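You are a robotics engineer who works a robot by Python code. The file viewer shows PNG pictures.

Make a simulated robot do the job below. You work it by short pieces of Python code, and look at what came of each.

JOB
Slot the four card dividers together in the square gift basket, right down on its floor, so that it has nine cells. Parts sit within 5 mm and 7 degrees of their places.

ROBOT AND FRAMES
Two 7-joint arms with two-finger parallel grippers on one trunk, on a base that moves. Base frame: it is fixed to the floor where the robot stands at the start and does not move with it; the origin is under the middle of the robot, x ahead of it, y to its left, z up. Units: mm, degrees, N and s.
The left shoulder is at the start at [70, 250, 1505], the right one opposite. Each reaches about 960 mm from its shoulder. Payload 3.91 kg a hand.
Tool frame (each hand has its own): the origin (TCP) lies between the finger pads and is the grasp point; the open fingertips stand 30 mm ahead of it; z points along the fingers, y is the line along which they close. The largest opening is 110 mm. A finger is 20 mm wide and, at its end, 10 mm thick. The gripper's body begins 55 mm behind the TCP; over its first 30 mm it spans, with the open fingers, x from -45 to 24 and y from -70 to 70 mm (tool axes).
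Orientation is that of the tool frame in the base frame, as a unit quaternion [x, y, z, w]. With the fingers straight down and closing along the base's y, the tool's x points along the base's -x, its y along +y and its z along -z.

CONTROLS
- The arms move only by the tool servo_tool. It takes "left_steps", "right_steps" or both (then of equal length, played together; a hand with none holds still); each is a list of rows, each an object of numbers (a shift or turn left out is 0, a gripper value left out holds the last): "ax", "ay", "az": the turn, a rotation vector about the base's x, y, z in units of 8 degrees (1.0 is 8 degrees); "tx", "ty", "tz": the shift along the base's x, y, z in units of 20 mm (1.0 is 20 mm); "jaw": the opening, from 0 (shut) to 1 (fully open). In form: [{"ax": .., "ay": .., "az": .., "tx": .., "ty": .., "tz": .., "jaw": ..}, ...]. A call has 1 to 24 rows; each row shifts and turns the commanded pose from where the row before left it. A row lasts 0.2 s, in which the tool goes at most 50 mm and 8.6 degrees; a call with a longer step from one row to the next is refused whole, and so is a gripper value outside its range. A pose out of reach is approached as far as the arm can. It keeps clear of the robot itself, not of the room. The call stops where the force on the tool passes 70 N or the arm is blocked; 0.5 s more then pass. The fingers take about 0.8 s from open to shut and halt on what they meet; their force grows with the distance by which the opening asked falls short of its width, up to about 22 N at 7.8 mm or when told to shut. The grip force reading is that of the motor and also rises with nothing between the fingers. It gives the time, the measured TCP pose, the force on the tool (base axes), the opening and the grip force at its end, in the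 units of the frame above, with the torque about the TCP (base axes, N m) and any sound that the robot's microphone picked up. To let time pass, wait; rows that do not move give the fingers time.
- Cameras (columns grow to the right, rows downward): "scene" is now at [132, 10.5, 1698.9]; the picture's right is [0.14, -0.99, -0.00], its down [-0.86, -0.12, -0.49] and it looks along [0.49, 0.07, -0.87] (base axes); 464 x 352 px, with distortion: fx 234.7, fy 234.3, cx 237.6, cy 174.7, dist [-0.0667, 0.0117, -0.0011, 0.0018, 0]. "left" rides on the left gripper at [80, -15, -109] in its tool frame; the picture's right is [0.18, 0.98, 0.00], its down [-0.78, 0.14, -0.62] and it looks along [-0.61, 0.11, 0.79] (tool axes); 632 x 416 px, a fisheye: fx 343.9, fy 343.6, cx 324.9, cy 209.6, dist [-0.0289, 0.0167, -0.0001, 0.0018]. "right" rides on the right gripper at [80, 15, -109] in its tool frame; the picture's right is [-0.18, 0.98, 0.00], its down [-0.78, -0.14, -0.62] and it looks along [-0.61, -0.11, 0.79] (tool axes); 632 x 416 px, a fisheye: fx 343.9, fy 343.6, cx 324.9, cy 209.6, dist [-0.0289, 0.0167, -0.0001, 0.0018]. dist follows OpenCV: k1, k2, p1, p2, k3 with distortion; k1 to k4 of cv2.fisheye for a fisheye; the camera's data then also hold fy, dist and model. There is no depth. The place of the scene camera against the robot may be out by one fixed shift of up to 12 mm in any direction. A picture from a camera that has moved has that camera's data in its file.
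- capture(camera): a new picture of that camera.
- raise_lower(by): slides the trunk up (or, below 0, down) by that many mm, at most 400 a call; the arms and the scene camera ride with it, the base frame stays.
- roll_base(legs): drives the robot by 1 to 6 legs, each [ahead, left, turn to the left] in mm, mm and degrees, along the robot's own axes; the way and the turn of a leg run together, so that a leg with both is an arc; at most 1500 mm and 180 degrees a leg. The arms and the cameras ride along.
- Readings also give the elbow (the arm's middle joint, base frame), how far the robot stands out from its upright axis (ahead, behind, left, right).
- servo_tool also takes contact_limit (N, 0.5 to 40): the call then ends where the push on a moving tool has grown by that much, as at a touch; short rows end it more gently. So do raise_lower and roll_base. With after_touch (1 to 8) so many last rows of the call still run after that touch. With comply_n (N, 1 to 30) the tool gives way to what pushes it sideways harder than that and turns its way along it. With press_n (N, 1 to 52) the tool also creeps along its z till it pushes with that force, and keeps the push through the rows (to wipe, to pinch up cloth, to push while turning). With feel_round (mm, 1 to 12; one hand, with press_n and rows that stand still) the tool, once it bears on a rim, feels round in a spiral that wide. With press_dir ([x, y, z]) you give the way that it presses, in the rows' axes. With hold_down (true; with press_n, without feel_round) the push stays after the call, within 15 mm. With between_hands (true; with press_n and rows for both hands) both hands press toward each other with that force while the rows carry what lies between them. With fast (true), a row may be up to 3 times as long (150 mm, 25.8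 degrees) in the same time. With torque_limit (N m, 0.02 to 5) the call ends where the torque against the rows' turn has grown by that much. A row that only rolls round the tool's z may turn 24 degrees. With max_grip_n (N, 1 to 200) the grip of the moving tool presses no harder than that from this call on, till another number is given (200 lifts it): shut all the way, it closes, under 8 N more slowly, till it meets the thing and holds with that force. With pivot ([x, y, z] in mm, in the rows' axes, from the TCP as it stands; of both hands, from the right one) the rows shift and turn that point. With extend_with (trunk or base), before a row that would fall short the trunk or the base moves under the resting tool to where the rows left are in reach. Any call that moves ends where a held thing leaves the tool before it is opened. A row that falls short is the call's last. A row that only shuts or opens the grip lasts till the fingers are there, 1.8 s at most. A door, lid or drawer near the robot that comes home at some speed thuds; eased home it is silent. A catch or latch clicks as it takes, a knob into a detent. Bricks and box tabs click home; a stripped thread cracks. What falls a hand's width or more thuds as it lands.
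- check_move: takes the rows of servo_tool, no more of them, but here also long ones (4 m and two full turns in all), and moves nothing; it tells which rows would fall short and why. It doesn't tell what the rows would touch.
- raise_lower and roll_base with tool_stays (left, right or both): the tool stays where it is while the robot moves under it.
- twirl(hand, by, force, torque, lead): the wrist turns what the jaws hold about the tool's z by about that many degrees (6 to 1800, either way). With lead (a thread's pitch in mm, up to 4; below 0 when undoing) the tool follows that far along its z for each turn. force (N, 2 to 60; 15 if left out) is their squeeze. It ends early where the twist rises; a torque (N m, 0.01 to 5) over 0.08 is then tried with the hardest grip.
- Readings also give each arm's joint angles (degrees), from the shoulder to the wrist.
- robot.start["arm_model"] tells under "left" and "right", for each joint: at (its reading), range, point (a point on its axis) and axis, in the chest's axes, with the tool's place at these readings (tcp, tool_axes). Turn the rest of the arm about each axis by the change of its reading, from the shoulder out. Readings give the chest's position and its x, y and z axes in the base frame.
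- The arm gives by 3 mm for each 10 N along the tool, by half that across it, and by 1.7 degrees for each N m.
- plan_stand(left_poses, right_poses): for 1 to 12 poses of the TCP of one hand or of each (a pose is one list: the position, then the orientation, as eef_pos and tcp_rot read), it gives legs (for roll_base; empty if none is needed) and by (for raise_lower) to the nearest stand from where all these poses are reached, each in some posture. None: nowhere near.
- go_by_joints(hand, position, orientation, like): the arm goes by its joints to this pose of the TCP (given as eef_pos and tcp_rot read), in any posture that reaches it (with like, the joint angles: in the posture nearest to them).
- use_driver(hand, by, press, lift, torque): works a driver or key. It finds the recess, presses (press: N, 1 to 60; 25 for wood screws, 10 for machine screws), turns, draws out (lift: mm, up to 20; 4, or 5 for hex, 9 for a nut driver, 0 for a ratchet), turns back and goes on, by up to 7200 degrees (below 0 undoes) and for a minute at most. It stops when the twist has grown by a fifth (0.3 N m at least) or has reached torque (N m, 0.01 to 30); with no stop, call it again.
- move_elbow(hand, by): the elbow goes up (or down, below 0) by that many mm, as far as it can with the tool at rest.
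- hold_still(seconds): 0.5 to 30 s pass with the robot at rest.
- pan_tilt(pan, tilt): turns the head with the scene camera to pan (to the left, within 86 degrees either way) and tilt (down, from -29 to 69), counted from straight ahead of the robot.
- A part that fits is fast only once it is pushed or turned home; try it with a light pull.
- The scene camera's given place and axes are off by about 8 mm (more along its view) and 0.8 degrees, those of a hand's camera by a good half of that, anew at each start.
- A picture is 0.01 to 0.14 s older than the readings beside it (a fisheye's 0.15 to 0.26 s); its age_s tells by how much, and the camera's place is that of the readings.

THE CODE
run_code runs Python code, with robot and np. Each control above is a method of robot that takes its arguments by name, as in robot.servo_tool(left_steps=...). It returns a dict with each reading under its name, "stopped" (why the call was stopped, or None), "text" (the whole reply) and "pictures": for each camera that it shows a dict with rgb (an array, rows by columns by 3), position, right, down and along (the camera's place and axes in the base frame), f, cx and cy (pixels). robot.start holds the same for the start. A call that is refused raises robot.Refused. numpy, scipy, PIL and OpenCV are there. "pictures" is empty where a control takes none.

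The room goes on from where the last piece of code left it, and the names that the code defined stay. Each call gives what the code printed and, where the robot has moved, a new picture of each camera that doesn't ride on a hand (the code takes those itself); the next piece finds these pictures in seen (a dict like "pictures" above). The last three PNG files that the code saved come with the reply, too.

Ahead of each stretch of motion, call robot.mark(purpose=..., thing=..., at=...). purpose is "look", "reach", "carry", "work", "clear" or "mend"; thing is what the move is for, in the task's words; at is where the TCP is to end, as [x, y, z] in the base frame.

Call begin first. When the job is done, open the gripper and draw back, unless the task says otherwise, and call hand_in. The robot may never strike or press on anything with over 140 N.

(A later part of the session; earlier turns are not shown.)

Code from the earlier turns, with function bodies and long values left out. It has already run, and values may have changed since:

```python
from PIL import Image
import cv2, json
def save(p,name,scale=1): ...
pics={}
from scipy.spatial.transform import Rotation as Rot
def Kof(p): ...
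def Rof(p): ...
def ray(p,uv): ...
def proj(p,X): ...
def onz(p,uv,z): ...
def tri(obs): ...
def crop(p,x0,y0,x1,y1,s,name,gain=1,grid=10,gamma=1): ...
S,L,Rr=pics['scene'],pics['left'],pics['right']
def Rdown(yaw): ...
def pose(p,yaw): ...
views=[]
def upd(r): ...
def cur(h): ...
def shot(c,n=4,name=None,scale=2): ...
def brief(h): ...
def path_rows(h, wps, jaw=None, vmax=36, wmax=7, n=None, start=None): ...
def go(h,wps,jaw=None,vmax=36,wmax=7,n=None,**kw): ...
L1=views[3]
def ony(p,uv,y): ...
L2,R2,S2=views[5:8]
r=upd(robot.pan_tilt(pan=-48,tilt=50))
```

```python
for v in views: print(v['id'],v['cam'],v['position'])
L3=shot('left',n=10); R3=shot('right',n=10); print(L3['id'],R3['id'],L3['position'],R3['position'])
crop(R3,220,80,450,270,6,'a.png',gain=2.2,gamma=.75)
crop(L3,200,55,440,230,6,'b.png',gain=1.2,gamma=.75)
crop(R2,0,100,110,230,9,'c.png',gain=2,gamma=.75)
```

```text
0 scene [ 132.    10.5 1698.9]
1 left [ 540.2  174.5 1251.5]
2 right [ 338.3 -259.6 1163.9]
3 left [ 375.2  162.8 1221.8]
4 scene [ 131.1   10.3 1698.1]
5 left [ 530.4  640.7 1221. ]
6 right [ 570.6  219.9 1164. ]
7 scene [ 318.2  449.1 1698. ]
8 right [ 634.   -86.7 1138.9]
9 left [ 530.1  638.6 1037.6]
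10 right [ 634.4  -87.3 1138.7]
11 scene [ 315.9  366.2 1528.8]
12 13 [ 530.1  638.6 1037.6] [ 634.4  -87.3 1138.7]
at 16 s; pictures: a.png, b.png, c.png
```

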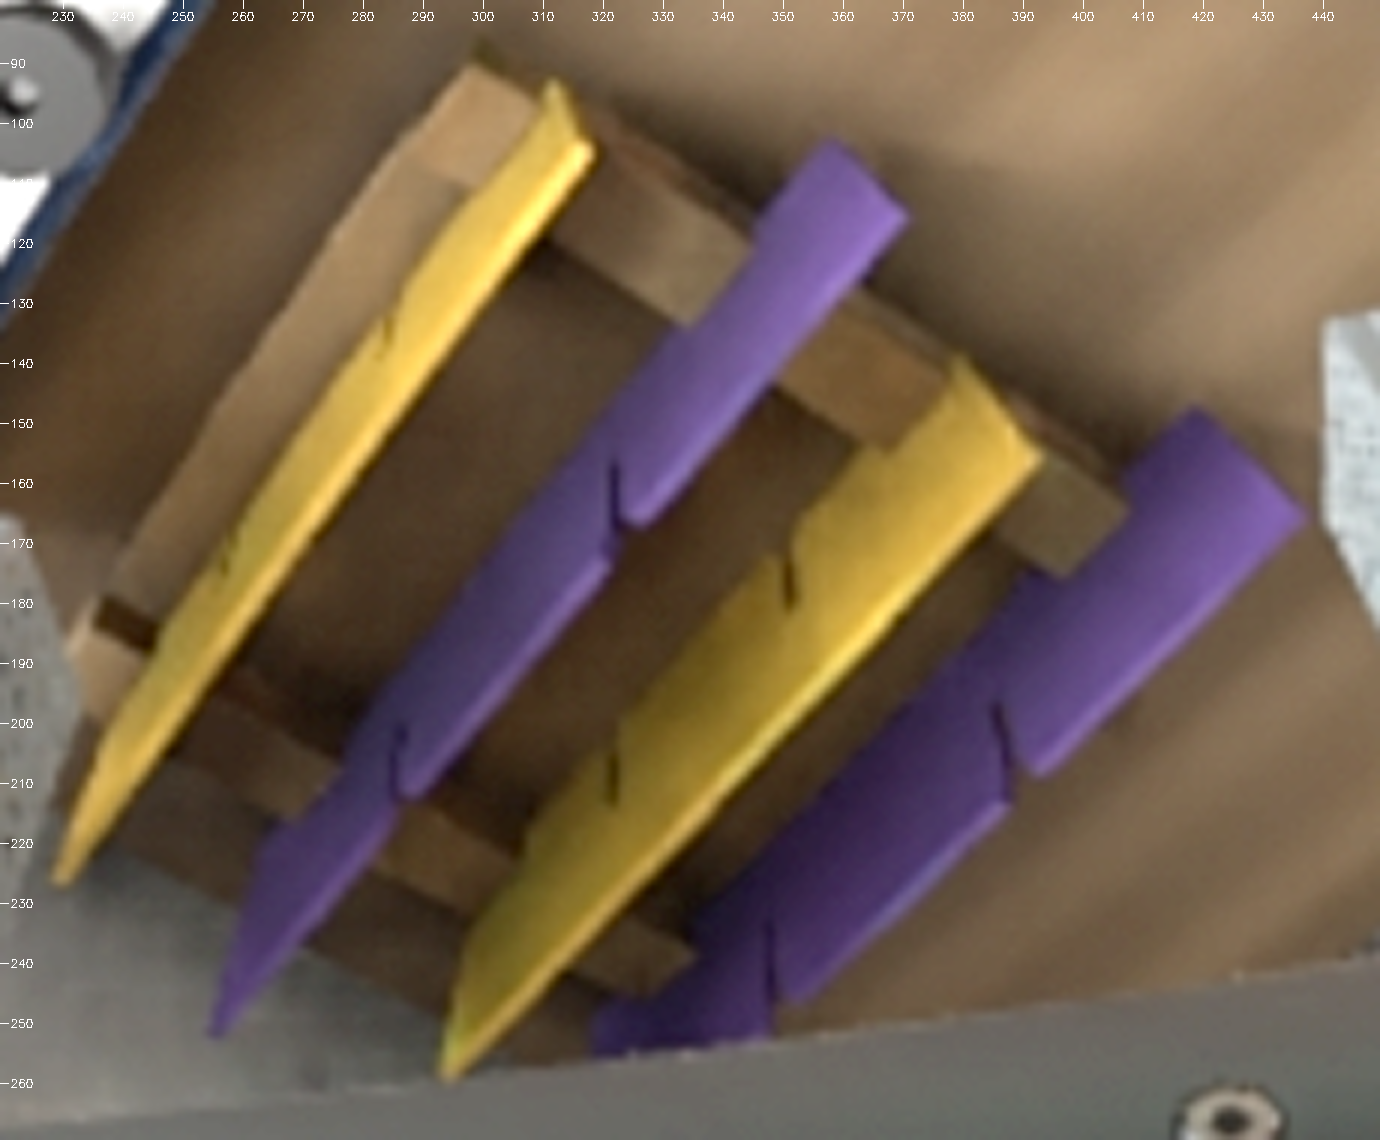

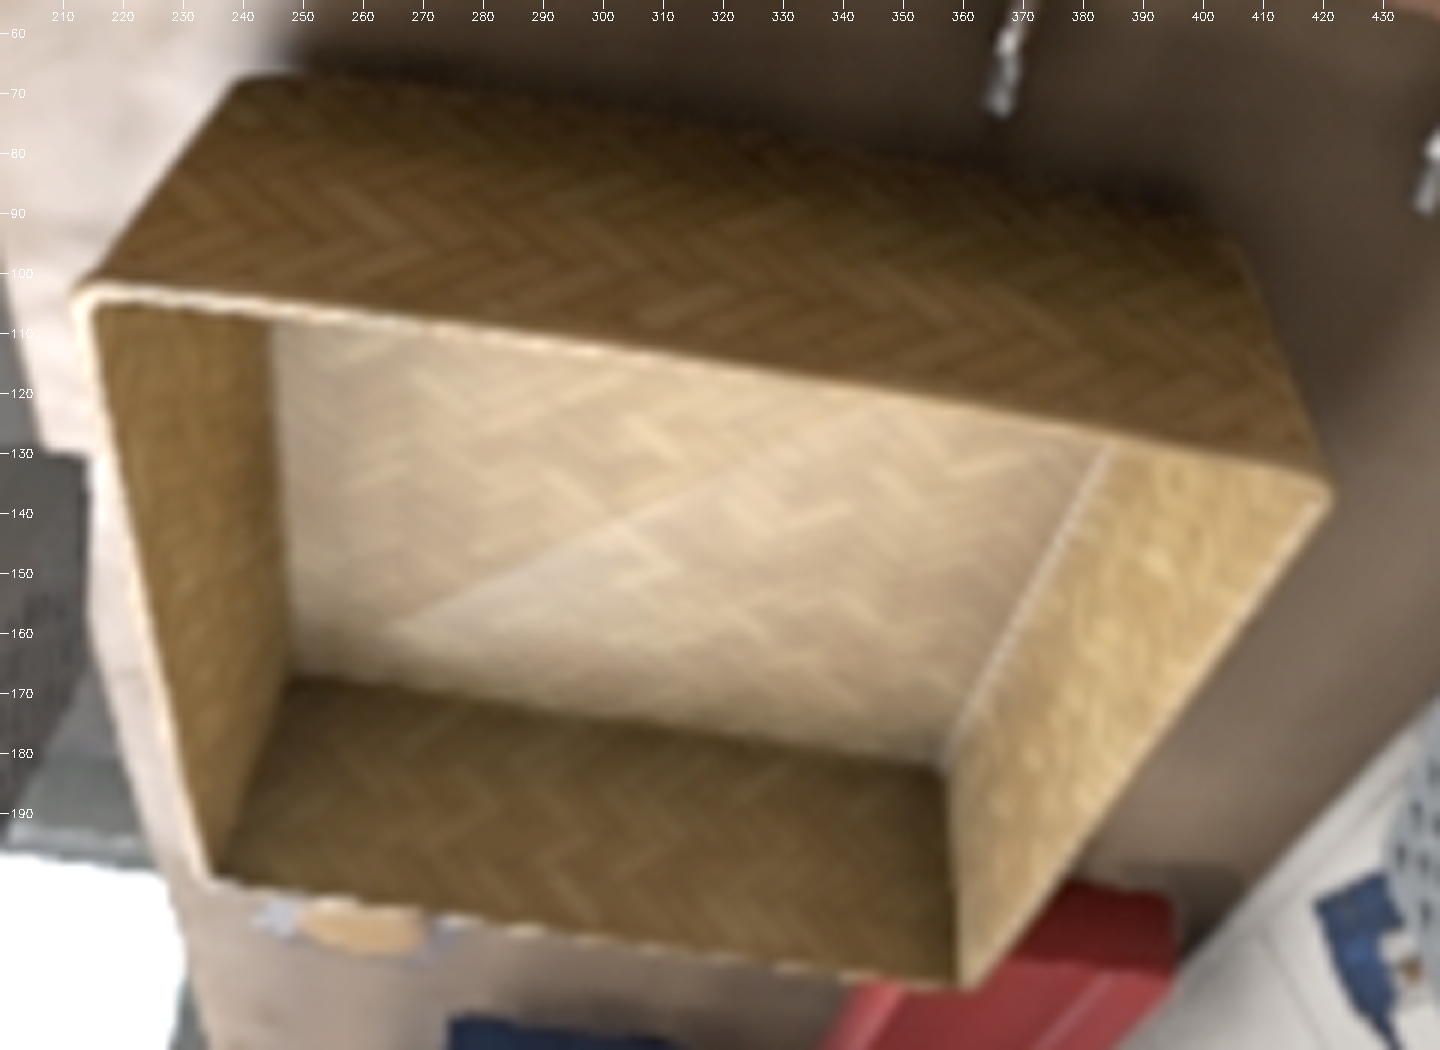

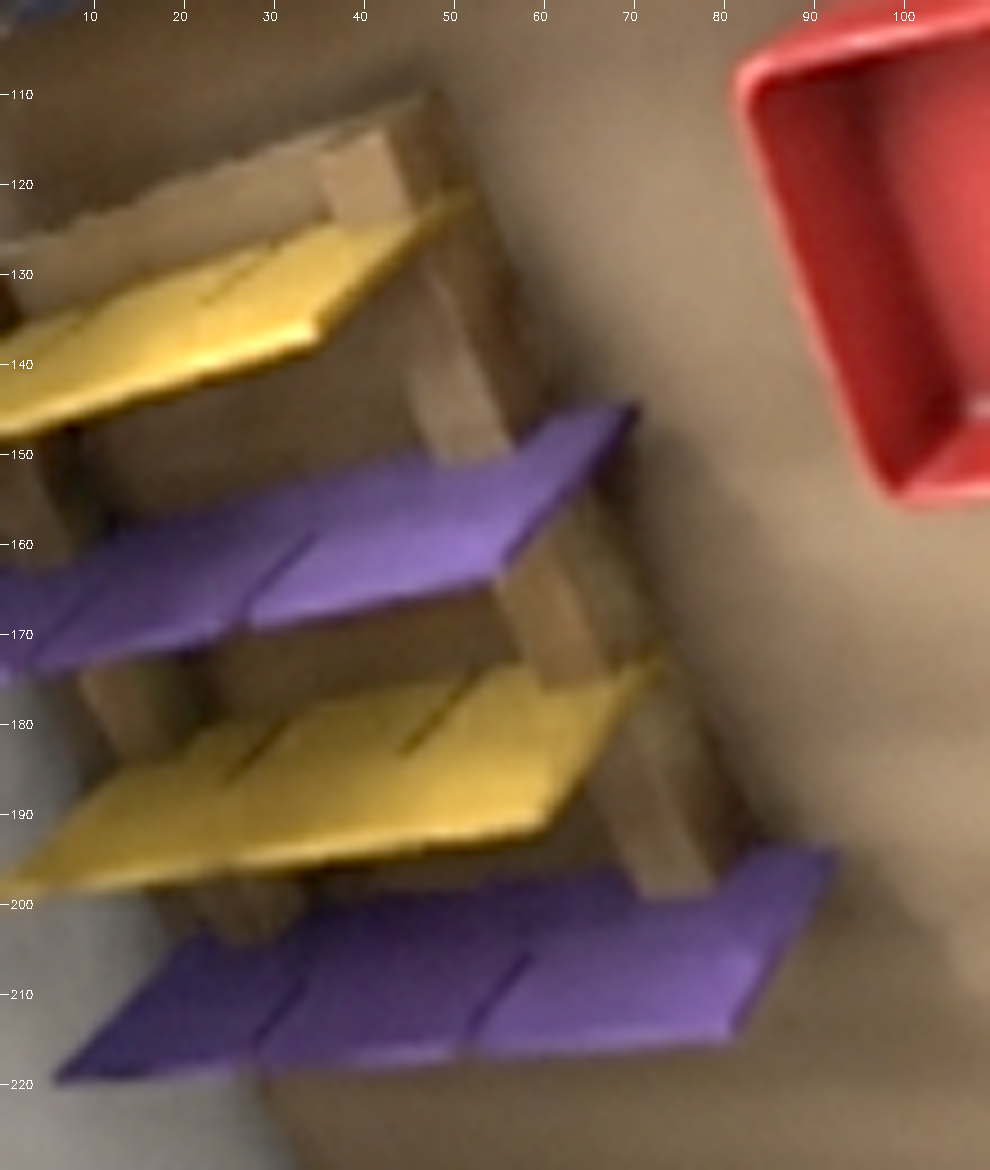

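```python
for v in views:
    if v['cam']!='scene':
        p,R=v['tcp']; print(v['id'],v['cam'],R.inv().apply(v['position']-p).round(1),(R.inv()*Rot.from_matrix(Rof(v))).as_euler('xyz',degrees=True).round(2))
pts={
'Y1 tl':[(R3,(317.2,104)),(R2,(35,136.5)),(L,(68.5,88.5)),(L1,(538,96))],
'Y1 tr':[(R3,(229.3,226.8)),(L1,(500.3,153.3))],
'Y1 bl':[(R3,(311.7,92.5)),(R2,(52,121.5)),(L,(81.5,77)),(L1,(527.5,77))],
'P1 tl':[(R3,(370,114.8)),(R2,(55,163)),(L,(84,115.5)),(L1,(565,94))],
'P1 tr':[(R3,(255,252.8)),(L1,(515.3,160))],
'P1 bl':[(R3,(358.2,102.3)),(R2,(70.3,144.5)),(L,(96.2,101.7)),(L1,(553.3,73.7))],
'Y2 tl':[(R3,(392,155.3)),(R2,(60,191)),(L,(80.3,142.3)),(L1,(580,104.5))],
'Y2 tr':[(R3,(294.3,259.7)),(L,(11.5,142.7)),(L1,(537.3,157))],
'Y2 bl':[(R3,(379.7,138.5)),(R2,(73.3,173)),(L,(91.5,128))],
'P2 tl':[(R3,(436.3,165.2)),(R2,(81,214.3)),(L,(96,166.7)),(L1,(604,102))],
'P2 tr':[(R2,(5.3,219.7)),(L,(13,163.5)),(L1,(549.5,164.5))],
'P2 bl':[(R3,(419,147)),(R2,(92.7,194)),(L,(107,150.3)),(L1,(591.7,83.5))],
'bk fr':[(L3,(360.5,219)),(L,(319.5,83)),(L2,(366,119)),(R2,(298,81.5))],
'bk fl':[(L3,(420.5,136)),(L,(491,113.5)),(L2,(410,17)),(R2,(516,88))],
'bk nr':[(L3,(234,200.5)),(L2,(259,101.5))],
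'board bl':[(L3,(490,116)),(L2,(463.5,16.5)),(R2,(483,139)),(L,(456,150.5))],
'board br':[(L2,(382,160)),(R2,(159,152)),(L,(180,122)),(R3,(477,19.5))],
'board tl':[(L3,(609,360)),(L2,(593,200))],
'hole':[(L3,(564,92)),(R2,(530.5,170.5)),(L,(493.3,183.3))],
'hole2':[(L3,(324.7,20)),(R2,(564.3,2)),(L,(541,51.5))],
'knob':[(R3,(223,95.5)),(L,(34,45.5)),(Rr,(409.5,237.5)),(L1,(493.5,112.3))],
}
for k,v in pts.items():
    X,res=tri(v); print(k,X,np.array(res).tolist())
```

```text
1 left [  78.7  -15.  -110. ] [-38.02   0.08  79.78]
2 right [  80.4   15.2 -107.4] [-37.97   0.22 100.31]
3 left [  81.4  -14.1 -109.7] [-3.804e+01  6.000e-02  7.967e+01]
5 left [  79.8  -13.6 -110.4] [-37.96  -0.12  79.86]
6 right [  79.6   16.1 -107.6] [-3.8010e+01 -9.0000e-02  1.0036e+02]
8 right [  81.1   17.2 -106.6] [-38.02  -0.11 100.27]
9 left [  79.1  -14.8 -109.6] [-3.794e+01  1.000e-02  7.969e+01]
10 right [  80.9   16.2 -106.9] [-3.8100e+01  9.0000e-02  1.0023e+02]
12 left [  79.1  -14.8 -109.6] [-3.794e+01  1.000e-02  7.969e+01]
13 right [  80.9   16.2 -106.9] [-3.8100e+01  9.0000e-02  1.0023e+02]
Y1 tl [ 698.1 -177.6  843. ] [[-1.9, 0.5], [-3.1, 2.1], [1.0, 0.6], [0.0, -3.1]]
Y1 tr [ 708.4 -350.8  852.5] [[-2.2, 1.1], [0.9, -1.0]]
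Y1 bl [ 697.1 -186.5  792.7] [[-1.3, 1.1], [-3.4, 1.1], [2.0, 0.6], [0.1, -2.3]]
P1 tl [ 741.2 -153.6  844.8] [[-1.7, 0.0], [-2.8, 2.0], [0.2, 0.9], [0.1, -3.4]]
P1 tr [ 753.9 -366.5  852.1] [[-1.7, 0.8], [0.8, -0.7]]
P1 bl [ 740.5 -162.8  792.1] [[-1.8, -0.3], [-2.5, 2.0], [1.1, 0.8], [-0.3, -2.2]]
Y2 tl [ 789.3 -171.   842.4] [[-0.9, 0.2], [-2.5, 1.8], [1.1, 0.4], [-0.3, -2.2]]
Y2 tr [ 796.5 -342.8  852.5] [[-1.2, -0.1], [0.0, 0.4], [0.3, -0.2]]
Y2 bl [ 790.  -180.2  789.4] [[-1.5, 0.2], [-1.6, 0.9], [2.2, 0.1]]
P2 tl [ 832.7 -147.4  842.5] [[-0.9, -0.3], [-2.1, 1.9], [1.0, 0.5], [-0.5, -1.9]]
P2 tr [ 848.1 -368.7  843.1] [[-1.6, 2.1], [0.5, 0.1], [-0.7, -2.0]]
P2 bl [ 832.  -155.8  791.1] [[-0.9, -0.3], [-2.1, 1.8], [0.6, 0.6], [-0.4, -2.1]]
bk fr [659.5 192.2 857.2] [[0.5, 0.3], [1.6, 1.7], [-0.8, -0.7], [-2.8, -0.8]]
bk fl [648.6 414.  858.4] [[1.7, -0.5], [-2.1, 1.9], [-1.1, 0.5], [2.4, -2.9]]
bk nr [476.5 182.2 856. ] [[0.9, 0.2], [-0.7, -0.2]]
board bl [735.4 414.4 806.4] [[0.5, -0.5], [-0.8, 0.2], [0.6, -1.5], [-0.6, 1.6]]
board br [762.   -4.8 801.2] [[0.6, -2.3], [-5.4, 3.1], [0.2, 1.3], [-0.6, -4.6]]
board tl [ 883.9  421.3 1063.4] [[0.8, -0.1], [-0.7, 0.2]]
hole [769.7 494.6 820.2] [[-0.1, -0.1], [1.9, -0.9], [-1.6, 0.6]]
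hole2 [543.7 481.9 821. ] [[1.8, -0.0], [1.2, -4.0], [-1.3, 2.0]]
knob [ 621.3 -210.3  874.5] [[-5.8, -0.7], [0.9, 0.7], [-1.0, 2.1], [1.2, -1.6]]
at 16 s; pictures: none, as the robot has not moved
```

```python
from scipy.optimize import least_squares
from scipy.sparse import lil_matrix
cal={'left':np.zeros(6),'right':np.zeros(6)}; vn={}
def corr(v,c=None,n=None):
    if c is None: c=cal[v['cam']]
    if n is None: n=vn.get(v['id'],np.zeros(6))
    R=Rof(v); q=dict(v); q['position']=v['position']+R@c[:3]+n[:3]
    R=Rot.from_rotvec(np.radians(n[3:])).as_matrix()@R@Rot.from_rotvec(np.radians(c[3:6])).as_matrix()
    q['right'],q['down'],q['along']=R[:,0],R[:,1],R[:,2]; return q
L=views[1]; Rr=views[2]
def vid(p):
    if 'id' in p: return p['id']
    return 1 if p is pics['left'] else 2
OBS={k:[(vid(p),np.array(uv,float),0.6) for p,uv in v] for k,v in pts.items()}
def ba(OBS,sp=0.7,sr=0.08,verbose=True):
    names=list(OBS); ids=sorted({o[0] for v in OBS.values() for o in v})
    X0=np.array([tri([(corr(views[i]),uv) for i,uv,s in OBS[k]])[0] for k in names])
    by={i:[(j,uv,s) for j,k in enumerate(names) for ii,uv,s in OBS[k] if ii==i] for i in ids}
    J={i:np.array([b[0] for b in by[i]]) for i in ids}; UV={i:np.array([b[1] for b in by[i]]) for i in ids}; SG={i:np.array([b[2] for b in by[i]]) for i in ids}
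    nv=len(ids); x0=np.r_[cal['left'],cal['right'],np.concatenate([vn.get(i,np.zeros(6)) for i in ids]),X0.ravel()]
    def f(x):
        X=x[12+6*nv:].reshape(-1,3); out=[]
        for a,i in enumerate(ids):
            c=x[:6] if views[i]['cam']=='left' else x[6:12]
            out.append(((proj(corr(views[i],c,x[12+6*a:18+6*a]),X[J[i]])-UV[i])/SG[i][:,None]).ravel())
        out.append(x[:12]/np.tile([3,3,4,.4,.4,.4],2)); out.append(x[12:12+6*nv]/np.tile([sp]*3+[sr]*3,nv))
        return np.concatenate(out)
    m=len(f(x0)); Sp=lil_matrix((m,len(x0)),dtype=int); r=0
    for a,i in enumerate(ids):
        o=0 if views[i]['cam']=='left' else 6
        for j in J[i]:
            Sp[r:r+2,o:o+6]=1; Sp[r:r+2,12+6*a:18+6*a]=1; Sp[r:r+2,12+6*nv+3*j:15+6*nv+3*j]=1; r+=2
    for k in range(12+6*nv): Sp[r+k,k]=1
    from scipy.optimize._numdiff import approx_derivative
    x=x0.copy()
    for it in range(10):
        e=f(x); Jm=approx_derivative(f,x,sparsity=Sp,abs_step=1e-3,method='2-point').toarray()
        w=np.ones(m); w[:r]=1/np.sqrt(1+(e[:r]/(2 if it>1 else 10))**2)
        Jw=Jm*w[:,None]; H=Jw.T@Jw+1e-9*np.eye(len(x)); x-=np.linalg.solve(H,Jw.T@(e*w))
    sd=np.sqrt(np.diag(np.linalg.inv(H)))
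    cal['left']=x[:6].copy(); cal['right']=x[6:12].copy()
    for a,i in enumerate(ids): vn[i]=x[12+6*a:18+6*a].copy()
    X=x[12+6*nv:].reshape(-1,3)
    if verbose:
        print('cal L',x[:6].round(2),'sd',sd[:6].round(2)); print('cal R',x[6:12].round(2),'sd',sd[6:12].round(2))
        for i in ids: print(i,views[i]['cam'],len(J[i]),vn[i].round(2),'med',np.median(np.linalg.norm(proj(corr(views[i]),X[J[i]])-UV[i],axis=1)).round(2))
    return dict(zip(names,X))
np.set_printoptions(suppress=True,linewidth=170)
PX=ba(OBS)
for k in PX: print(k,PX[k].round(1),[(i,(proj(corr(views[i]),PX[k])[0]-uv).round(1).tolist()) for i,uv,s in OBS[k]])
```

```text
cal L [-0.32 -2.15  0.01 -0.05 -0.26  0.11] sd [1.28 2.01 1.81 0.16 0.14 0.1 ]
cal R [-4.65  1.09 -9.53  0.17 -0.05 -0.33] sd [1.3  1.86 1.94 0.23 0.16 0.11]
1 left 17 [ 0.34 -0.05  0.06 -0.01 -0.05 -0.04] med 0.4
2 right 1 [ 0.13  0.15  0.15  0.01 -0.02  0.01] med 0.23
3 left 12 [ 0.21  0.17  0.    0.   -0.03  0.01] med 0.25
5 left 6 [-0.46 -0.33 -0.04  0.01  0.04 -0.03] med 0.35
6 right 15 [-0.31 -0.1   0.16  0.01  0.02 -0.04] med 0.33
12 left 7 [ 0.29  0.43 -0.29  0.03  0.01  0.05] med 0.18
13 right 13 [-0.19 -0.26 -0.05 -0.02  0.03  0.04] med 0.21
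Y1 tl [ 690.8 -174.9  852.4] [(13, [0.3, 0.1]), (6, [-0.0, -0.1]), (1, [-0.6, -0.3]), (3, [0.1, -0.3])]
Y1 tr [ 704.1 -353.5  853.1] [(13, [0.0, -0.0]), (3, [-0.0, 0.0])]
Y1 bl [ 689.2 -183.1  803.6] [(13, [0.6, 0.5]), (6, [-0.6, -0.9]), (1, [0.5, -0.6]), (3, [0.2, 0.2])]
P1 tl [ 733.4 -151.3  854.2] [(13, [-0.0, -0.0]), (6, [0.1, -0.0]), (1, [-1.3, 0.1]), (3, [0.3, -0.7])]
P1 tr [ 751.2 -371.4  850.9] [(13, [0.0, -0.0]), (3, [-0.0, 0.0])]
P1 bl [ 732.7 -160.4  802.2] [(13, [-0.1, -0.1]), (6, [0.3, 0.2]), (1, [-0.1, -0.0]), (3, [-0.1, 0.2])]
Y2 tl [ 780.9 -168.6  851.4] [(13, [0.2, 0.1]), (6, [0.1, -0.2]), (1, [-0.1, -0.1]), (3, [-0.1, 0.2])]
Y2 tr [ 795.9 -349.9  849.4] [(13, [-0.1, -0.3]), (1, [0.2, 0.6]), (3, [-0.4, 0.4])]
Y2 bl [ 779.8 -175.9  804.2] [(13, [0.2, 0.2]), (6, [-0.4, -0.3]), (1, [0.4, -0.1])]
P2 tl [ 823.7 -145.2  851.6] [(13, [-0.1, -0.2]), (6, [0.2, 0.0]), (1, [0.0, 0.2]), (3, [-0.1, 0.4])]
P2 tr [ 836.4 -358.9  855.1] [(6, [0.2, -0.2]), (1, [-0.2, 0.0]), (3, [0.1, 0.0])]
P2 bl [ 822.7 -153.4  801.2] [(13, [-0.0, -0.1]), (6, [0.2, 0.0]), (1, [-0.3, 0.1]), (3, [-0.0, -0.0])]
bk fr [657.9 187.9 853.4] [(12, [-0.0, 0.1]), (1, [0.1, -0.2]), (5, [-0.2, -0.3]), (6, [-0.1, 0.3])]
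bk fl [647.  413.  855.9] [(12, [0.6, -0.2]), (1, [-1.0, 0.3]), (5, [-0.6, 0.5]), (6, [0.7, -0.6])]
bk nr [473.1 180.  852.8] [(12, [0.3, 0.1]), (5, [-0.4, -0.1])]
board bl [734.5 413.1 803.8] [(12, [-0.1, -0.2]), (5, [0.0, 0.3]), (6, [-0.2, -0.2]), (1, [0.3, 0.4])]
board br [757.1  -5.7 805. ] [(5, [0.6, -0.5]), (6, [-0.9, 1.7]), (1, [0.3, 0.4]), (13, [-0.5, -0.7])]
board tl [ 882.3  420.1 1061.4] [(12, [0.0, 0.0]), (5, [-0.0, 0.0])]
hole [769.5 494.2 817.7] [(12, [-0.0, -0.0]), (6, [0.3, 0.2]), (1, [-0.3, -0.3])]
hole2 [541.3 482.1 818.4] [(12, [-0.2, -0.0]), (6, [-0.3, 0.4]), (1, [0.2, 0.1])]
knob [ 617.4 -211.2  875.9] [(13, [-0.6, 0.3]), (1, [0.6, -0.0]), (2, [0.2, 0.2]), (3, [0.3, -0.4])]
at 16 s; pictures: none, as the robot has not moved
```

```python
crop(R2,140,120,540,310,4,'a.png',gain=1.5,gamma=.75,grid=10)
crop(views[1],130,120,530,310,4,'b.png',gain=1.5,gamma=.75,grid=10)
def toolcam(h,c=None):
    v=dict(views[1] if h=='left' else views[2]); v['id']=-1
    s=-1 if h=='left' else 1
    v['position']=np.array([80,15*s,-109.]); R=Rot.from_euler('xyz',[-38.0,0,90+10.27*s],degrees=True).as_matrix()
    v['right'],v['down'],v['along']=R[:,0],R[:,1],R[:,2]
    return corr(v,c)
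for h in ('left','right'):
    for c in (np.zeros(6),None):
        print(h,proj(toolcam(h,c),[[10,55,30],[-10,55,30],[10,-55,30],[-10,-55,30]]).round(1).tolist())
    print(toolcam(h)['position'])
```

```text
left [[440.7, 165.6], [427.2, 198.1], [211.3, 128.8], [211.0, 165.6]]
left [[442.9, 169.4], [429.4, 201.7], [213.1, 133.2], [213.0, 169.9]]
[  81.59853296  -15.6193941  -107.66973486]
right [[438.5, 128.8], [438.8, 165.6], [209.1, 165.6], [222.6, 198.1]]
right [[441.8, 133.1], [441.7, 167.7], [224.2, 165.9], [236.1, 197.0]]
[  85.75789807   11.32009151 -117.1813159 ]
at 16 s; pictures: a.png, b.png
```

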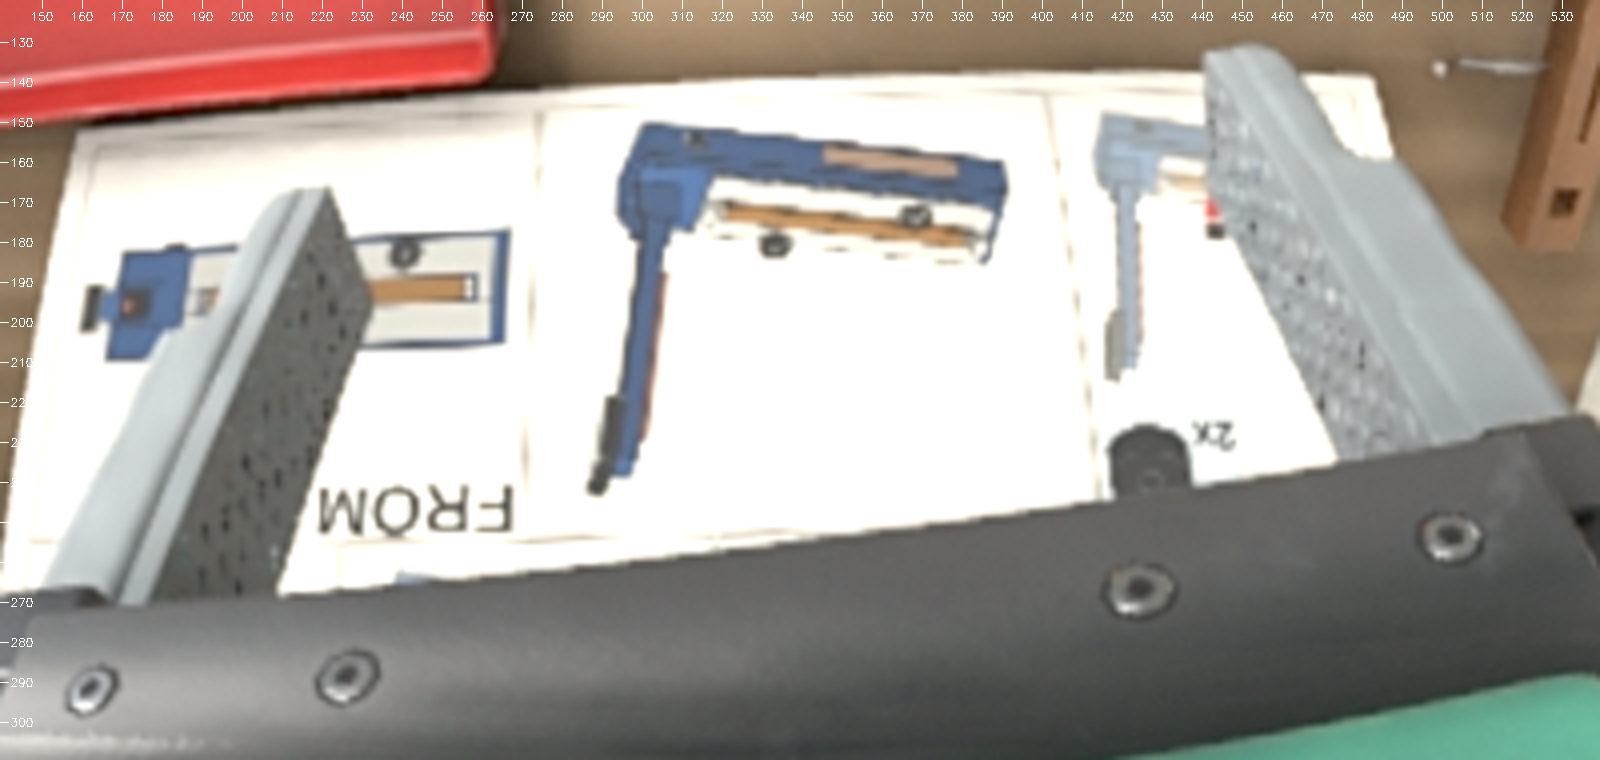

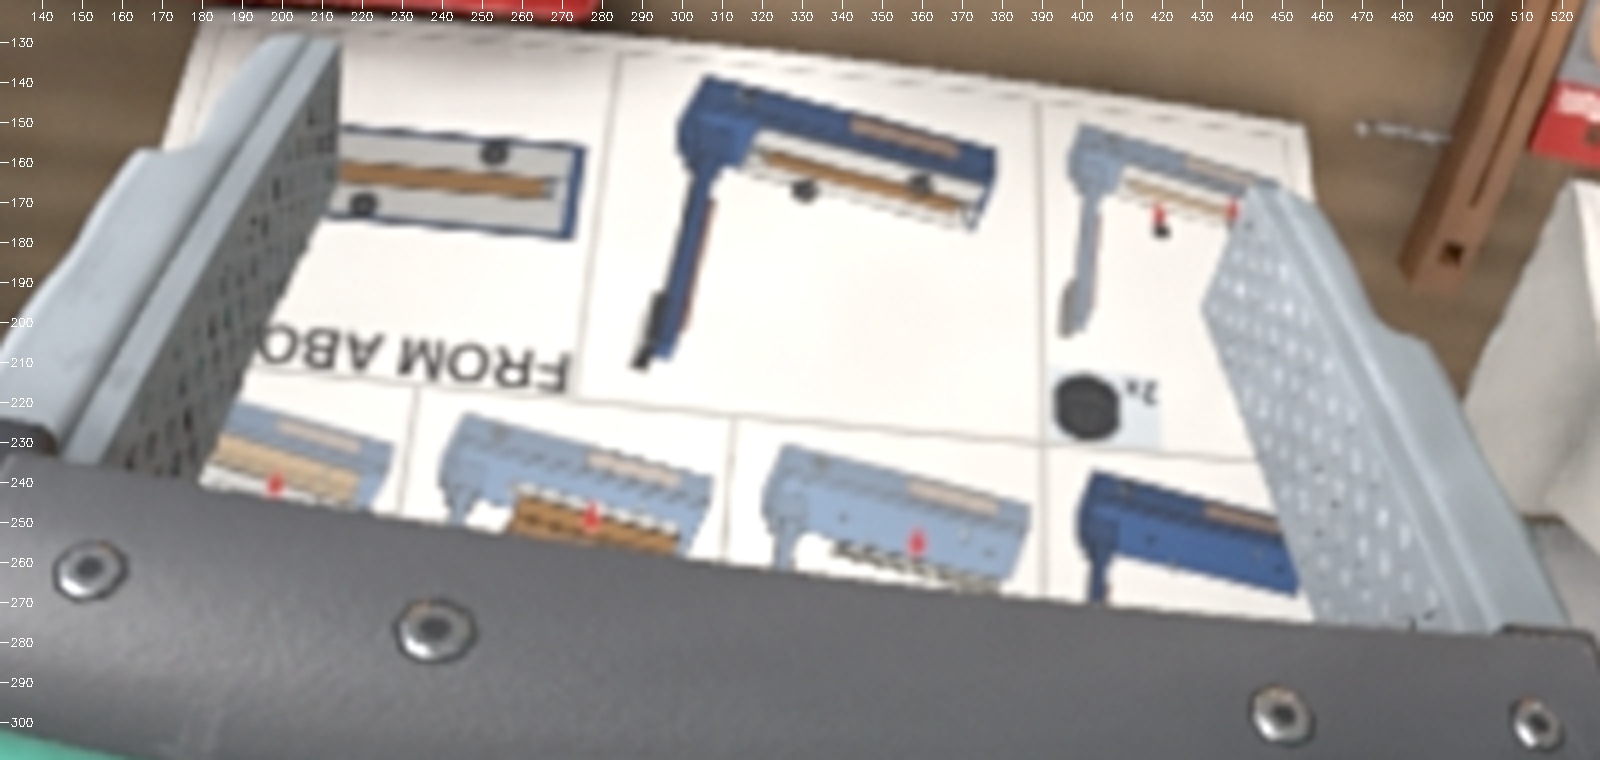

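```python
from scipy.optimize._numdiff import approx_derivative
def rectify(v,O,U,V,us,vs,corrd=True,color=False):
    p=corr(v) if corrd else v
    uu,vv=np.meshgrid(us,vs); X=np.array(O)+uu[...,None]*np.array(U)+vv[...,None]*np.array(V)
    uv=proj(p,X.reshape(-1,3)).reshape(len(vs),len(us),2).astype(np.float32)
    im=v['avg'] if color else v['avg'].mean(2)
    return cv2.remap(im.astype(np.float32),uv[...,0],uv[...,1],cv2.INTER_CUBIC),uv
def gmask(h):
    m=np.ones((416,632),np.uint8)
    poly=np.array([(110,416),(115,270),(150,250),(180,197),(208,162),(225,162),(238,195),(213,263),(466,231),(436,168),(436,127),(462,126),(495,157),(560,230),(600,416)]) if h=='right' else np.array([(50,416),(85,230),(120,215),(160,152),(195,125),(219,126),(219,166),(186,236),(452,268),(425,197),(440,162),(458,164),(492,203),(545,280),(600,416)])
    cv2.fillPoly(m,[poly],0); m[:2]=0; m[:,:2]=0; m[:,-2:]=0; return m
GM={h:gmask(h) for h in ('left','right')}
def valid(v,uv): return cv2.remap(GM[v['cam']],uv[...,0],uv[...,1],cv2.INTER_NEAREST).all()
def match(X,U,V,ids,half=14,srch=5,res=.5,thr=.75):
    ref=None; out=[]
    a=np.arange(-half,half+.01,res); b=np.arange(-half-srch,half+srch+.01,res)
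    hp=lambda im: cv2.GaussianBlur(im,(0,0),1/res)-cv2.GaussianBlur(im,(0,0),6/res)
    k=int(srch/res)
    for i in ids:
        v=views[i]; im,uv=rectify(v,X,U,V,b,b)
        if not valid(v,uv): continue
        im=hp(im)
        if ref is None:
            ref=im[k:-k,k:-k].copy(); gy,gx=np.gradient(ref); ev=np.linalg.eigvalsh(np.cov(np.stack([gx.ravel(),gy.ravel()])))
            if ev[0]<0.1 or ev[0]/ev[1]<.2: return []
            out.append((i,proj(corr(v),X)[0],.3)); continue
        c=cv2.matchTemplate(im,ref,cv2.TM_CCOEFF_NORMED); y,x=np.unravel_index(c.argmax(),c.shape)
        if c.max()<thr or min(x,y)==0 or max(x,y)==2*k: continue
        dx=.5*(c[y,x-1]-c[y,x+1])/(c[y,x-1]-2*c[y,x]+c[y,x+1]); dy=.5*(c[y-1,x]-c[y+1,x])/(c[y-1,x]-2*c[y,x]+c[y+1,x])
        out.append((i,proj(corr(v),X+(x+dx-k)*res*np.array(U)+(y+dy-k)*res*np.array(V))[0],.3))
    return out if len(out)>1 else []
bU=PX['board br']-PX['board bl']; bU/=np.linalg.norm(bU); bV=PX['board tl']-PX['board bl']; bV/=np.linalg.norm(bV)
cnt=0
for u in range(25,410,24):
    for w in range(25,290,24):
        o=match(PX['board bl']+u*bU+w*bV,bU,bV,[6,1,5,12,13],thr=.85)
        if o: OBS[f'b{u}_{w}']=o; cnt+=1
print(cnt); cnt=0
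for x in range(500,640,22):
    for y in range(212,390,24):
        o=match(np.array([x,y,806.]),[1,0,0],[0,1,0],[6,1,5,12],thr=.7)
        if o: OBS[f'f{x}_{y}']=o; cnt+=1
print(cnt)
GO={'right':np.array([(440.5,132.3),(440.5,166),(221.5,166),(233,194),(162.3,292.3),(226.3,289),(424.3,267),(502.3,253.8)]),
    'left':np.array([(443,166.5),(430,196.5),(214.5,130.3),(214.5,164),(152,261.7),(238.3,277),(450,298.5),(514,301)])}
gp=np.array([9.3,30,24,-63,24,45,55.])
def gres(cl,cr,g):
    a,zt,xs,zs,y1,y2,w=g
    G=[[a,w,zt],[-a,w,zt],[a,-w,zt],[-a,-w,zt],[xs,-y2,zs],[xs,-y1,zs],[xs,y1,zs],[xs,y2,zs]]
    sg=np.array([.6]*4+[.3]*4)[:,None]
    return np.r_[((proj(toolcam('left',cl),G)-GO['left'])/sg).ravel(),((proj(toolcam('right',cr),G)-GO['right'])/sg).ravel(),(zt-30)/.7,(w-55)/.3]
def ba(OBS,sp=0.7,sr=0.08,verbose=True):
    global gp
    names=list(OBS); ids=sorted({o[0] for v in OBS.values() for o in v})
    CV={i:corr(views[i]) for i in ids}
    X0=np.array([tri([(CV[i],uv) for i,uv,s in OBS[k]])[0] for k in names])
    by={i:[(j,uv,s) for j,k in enumerate(names) for ii,uv,s in OBS[k] if ii==i] for i in ids}
    J={i:np.array([b[0] for b in by[i]]) for i in ids}; UV={i:np.array([b[1] for b in by[i]]) for i in ids}; SG={i:np.array([b[2] for b in by[i]]) for i in ids}
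    nv=len(ids); x0=np.r_[cal['left'],cal['right'],np.concatenate([vn.get(i,np.zeros(6)) for i in ids]),X0.ravel(),gp]
    def f(x):
        X=x[12+6*nv:-7].reshape(-1,3); out=[]
        for a,i in enumerate(ids):
            c=x[:6] if views[i]['cam']=='left' else x[6:12]
            out.append(((proj(corr(views[i],c,x[12+6*a:18+6*a]),X[J[i]])-UV[i])/SG[i][:,None]).ravel())
        out.append(x[:12]/np.tile([3,3,5,.4,.4,.4],2)); out.append(x[12:12+6*nv]/np.tile([sp]*3+[sr]*3,nv)); out.append(gres(x[:6],x[6:12],x[-7:]))
        return np.concatenate(out)
    m=len(f(x0)); Sp=lil_matrix((m,len(x0)),dtype=int); r=0
    for a,i in enumerate(ids):
        o=0 if views[i]['cam']=='left' else 6
        for j in J[i]:
            Sp[r:r+2,o:o+6]=1; Sp[r:r+2,12+6*a:18+6*a]=1; Sp[r:r+2,12+6*nv+3*j:15+6*nv+3*j]=1; r+=2
    for k in range(12+6*nv): Sp[r+k,k]=1
    Sp[-34:,:12]=1; Sp[-34:,-7:]=1
    x=x0.copy()
    for it in range(10):
        e=f(x); Jm=approx_derivative(f,x,sparsity=Sp,abs_step=1e-3,method='2-point').toarray()
        w=np.ones(m); w[:r]=1/np.sqrt(1+(e[:r]/(2 if it>1 else 10))**2)
        Jw=Jm*w[:,None]; H=Jw.T@Jw+1e-9*np.eye(len(x)); x-=np.linalg.solve(H,Jw.T@(e*w))
    sd=np.sqrt(np.diag(np.linalg.inv(H)))
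    cal['left']=x[:6].copy(); cal['right']=x[6:12].copy(); gp=x[-7:].copy()
    for a,i in enumerate(ids): vn[i]=x[12+6*a:18+6*a].copy()
    X=x[12+6*nv:-7].reshape(-1,3)
    if verbose:
        print('cal L',x[:6].round(2),'sd',sd[:6].round(2)); print('cal R',x[6:12].round(2),'sd',sd[6:12].round(2)); print('gp',gp.round(2),e[-34:].round(1))
        for i in ids: print(i,views[i]['cam'],len(J[i]),vn[i].round(2),'med',np.median(np.linalg.norm(proj(corr(views[i]),X[J[i]])-UV[i],axis=1)).round(2))
    return dict(zip(names,X))
PX=ba(OBS)
for k in pts: print(k,PX[k].round(1))
F=np.array([PX[k] for k in PX if k[0]=='f' and len(OBS[k])>2]); print(len(F),F[:,2].round(1))
```

```text
29
22
cal L [-1.17  0.28 -2.16 -0.05 -0.11  0.05] sd [0.25 0.48 0.88 0.11 0.08 0.05]
cal R [-3.91  1.4  -9.22  0.02  0.08 -0.36] sd [0.22 0.51 0.9  0.13 0.08 0.05]
gp [  9.36  29.88  22.38 -63.13  25.06  45.71  55.37] [-1.1  0.1 -0.2  0.1  0.7 -0.2  0.   0.4 -0.7  0.1  0.4 -0.1  0.6  0.5 -0.5 -0.4  0.3  0.7  0.1 -1.3  0.2 -0.6 -0.2  1.4 -0.3  0.   0.5 -0.3  0.4  0.2 -0.7 -0.1 -0.2
  1.2]
1 left 52 [ 0.16  0.64 -0.75  0.01 -0.02 -0.05] med 0.11
2 right 1 [ 0.27 -0.09  0.25 -0.   -0.03 -0.01] med 0.36
3 left 12 [ 0.16  0.06 -0.19  0.01 -0.01 -0.  ] med 0.32
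5 left 45 [ 0.03 -0.46 -0.37  0.02 -0.01  0.03] med 0.05
6 right 46 [-0.57 -1.03  1.55  0.02  0.02 -0.06] med 0.12
12 left 21 [ 0.34  0.83 -0.45  0.03  0.03  0.06] med 0.04
13 right 15 [-0.39  0.04 -0.04 -0.02  0.04  0.06] med 0.17
Y1 tl [ 692.2 -174.3  853.5]
Y1 tr [ 705.7 -352.4  854.5]
Y1 bl [ 690.8 -182.8  804.3]
P1 tl [ 734.7 -150.6  855.4]
P1 tr [ 752.7 -370.   852.6]
P1 bl [ 734.3 -159.9  803. ]
Y2 tl [ 782.3 -167.8  852.7]
Y2 tr [ 797.3 -348.4  851.1]
Y2 bl [ 781.3 -175.3  805.2]
P2 tl [ 825.1 -144.4  852.8]
P2 tr [ 837.7 -357.2  856.8]
P2 bl [ 824.3 -152.7  802.2]
bk fr [658.7 188.6 855.6]
bk fl [647.7 413.4 857.5]
bk nr [474.1 181.  855.5]
board bl [735.4 414.3 805.6]
board br [758.8  -5.4 805.1]
board tl [ 883.2  422.1 1064.2]
hole [770.1 495.7 819.4]
hole2 [541.2 482.8 820.3]
knob [ 618.8 -210.5  877.2]
9 [803.3 803.1 803.2 803.4 803.4 803.6 803.5 804.3 803.2]
at 16 s; pictures: none, as the robot has not moved
```

```python
def panel(v,O,U,V,ur,vr,s=4,gain=1.5,gamma=.75,grid=10,lines=()):
    us=np.arange(ur[0],ur[1],1/s); vs=np.arange(vr[1],vr[0],-1/s)
    im,uv=rectify(v,O,U,V,us,vs,color=True)
    a=np.ascontiguousarray((np.clip(im/255*gain,0,1)**gamma*255).astype(np.uint8))
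    for x in range(int(np.ceil(ur[0]/grid))*grid,int(ur[1]),grid):
        X=int((x-ur[0])*s); cv2.line(a,(X,0),(X,6),(255,255,255),1)
        if grid*s>=35 or x%(2*grid)==0: cv2.putText(a,str(x),(X-10,17),0,.35,(255,255,255),1)
        for y in range(int(np.ceil(vr[0]/grid))*grid,int(vr[1]),grid): cv2.circle(a,(X,int((vr[1]-y)*s)),0,(255,255,255),1)
    for y in range(int(np.ceil(vr[0]/grid))*grid,int(vr[1]),grid):
        Y=int((vr[1]-y)*s); cv2.line(a,(0,Y),(6,Y),(255,255,255),1); cv2.putText(a,str(y),(8,Y+4),0,.35,(255,255,255),1)
    for ln in lines:
        q=np.array([[(x-ur[0])*s*16,(vr[1]-y)*s*16] for x,y in ln]).round().astype(np.int32); cv2.polylines(a,[q],False,(0,255,255),1,cv2.LINE_AA,4)
    return a
def dirs(yaw): 
    c,s=np.cos(np.radians(yaw)),np.sin(np.radians(yaw)); return np.array([c,s,0]),np.array([-s,c,0])
ex,ey=dirs(2.5); Z=np.array([0,0,1.])
C=np.array([561,297.3,0])
rows=[np.hstack([panel(views[i],C+z*Z,ex,ey,(-105,105),(-125,125),s=2.4,gain=1.1) for i in (6,5,12)]) for z in (855.5,803.3)]
Image.fromarray(np.vstack(rows)).save('a.png')
rx,ry=dirs(4.2)
cen={'Y1':np.array([698.8,-263.5,0]),'P1':np.array([743,-258.5,0]),'Y2':np.array([789,-257,0]),'P2':np.array([832.5,-252,0])}
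Image.fromarray(np.vstack([panel(views[i],cen['Y2']-1.5*rx+803*Z,ry,Z,(-110,110),(-8,60),s=5,gain=2.5) for i in (13,6,1,3)])).save('b.png')
Image.fromarray(np.vstack([panel(views[i],cen['P1']-1.5*rx+803*Z,ry,Z,(-120,120),(-8,60),s=5,gain=3) for i in (13,6,1,3)])).save('c.png')
```

```text
at 16 s; pictures: a.png, b.png, c.png
```

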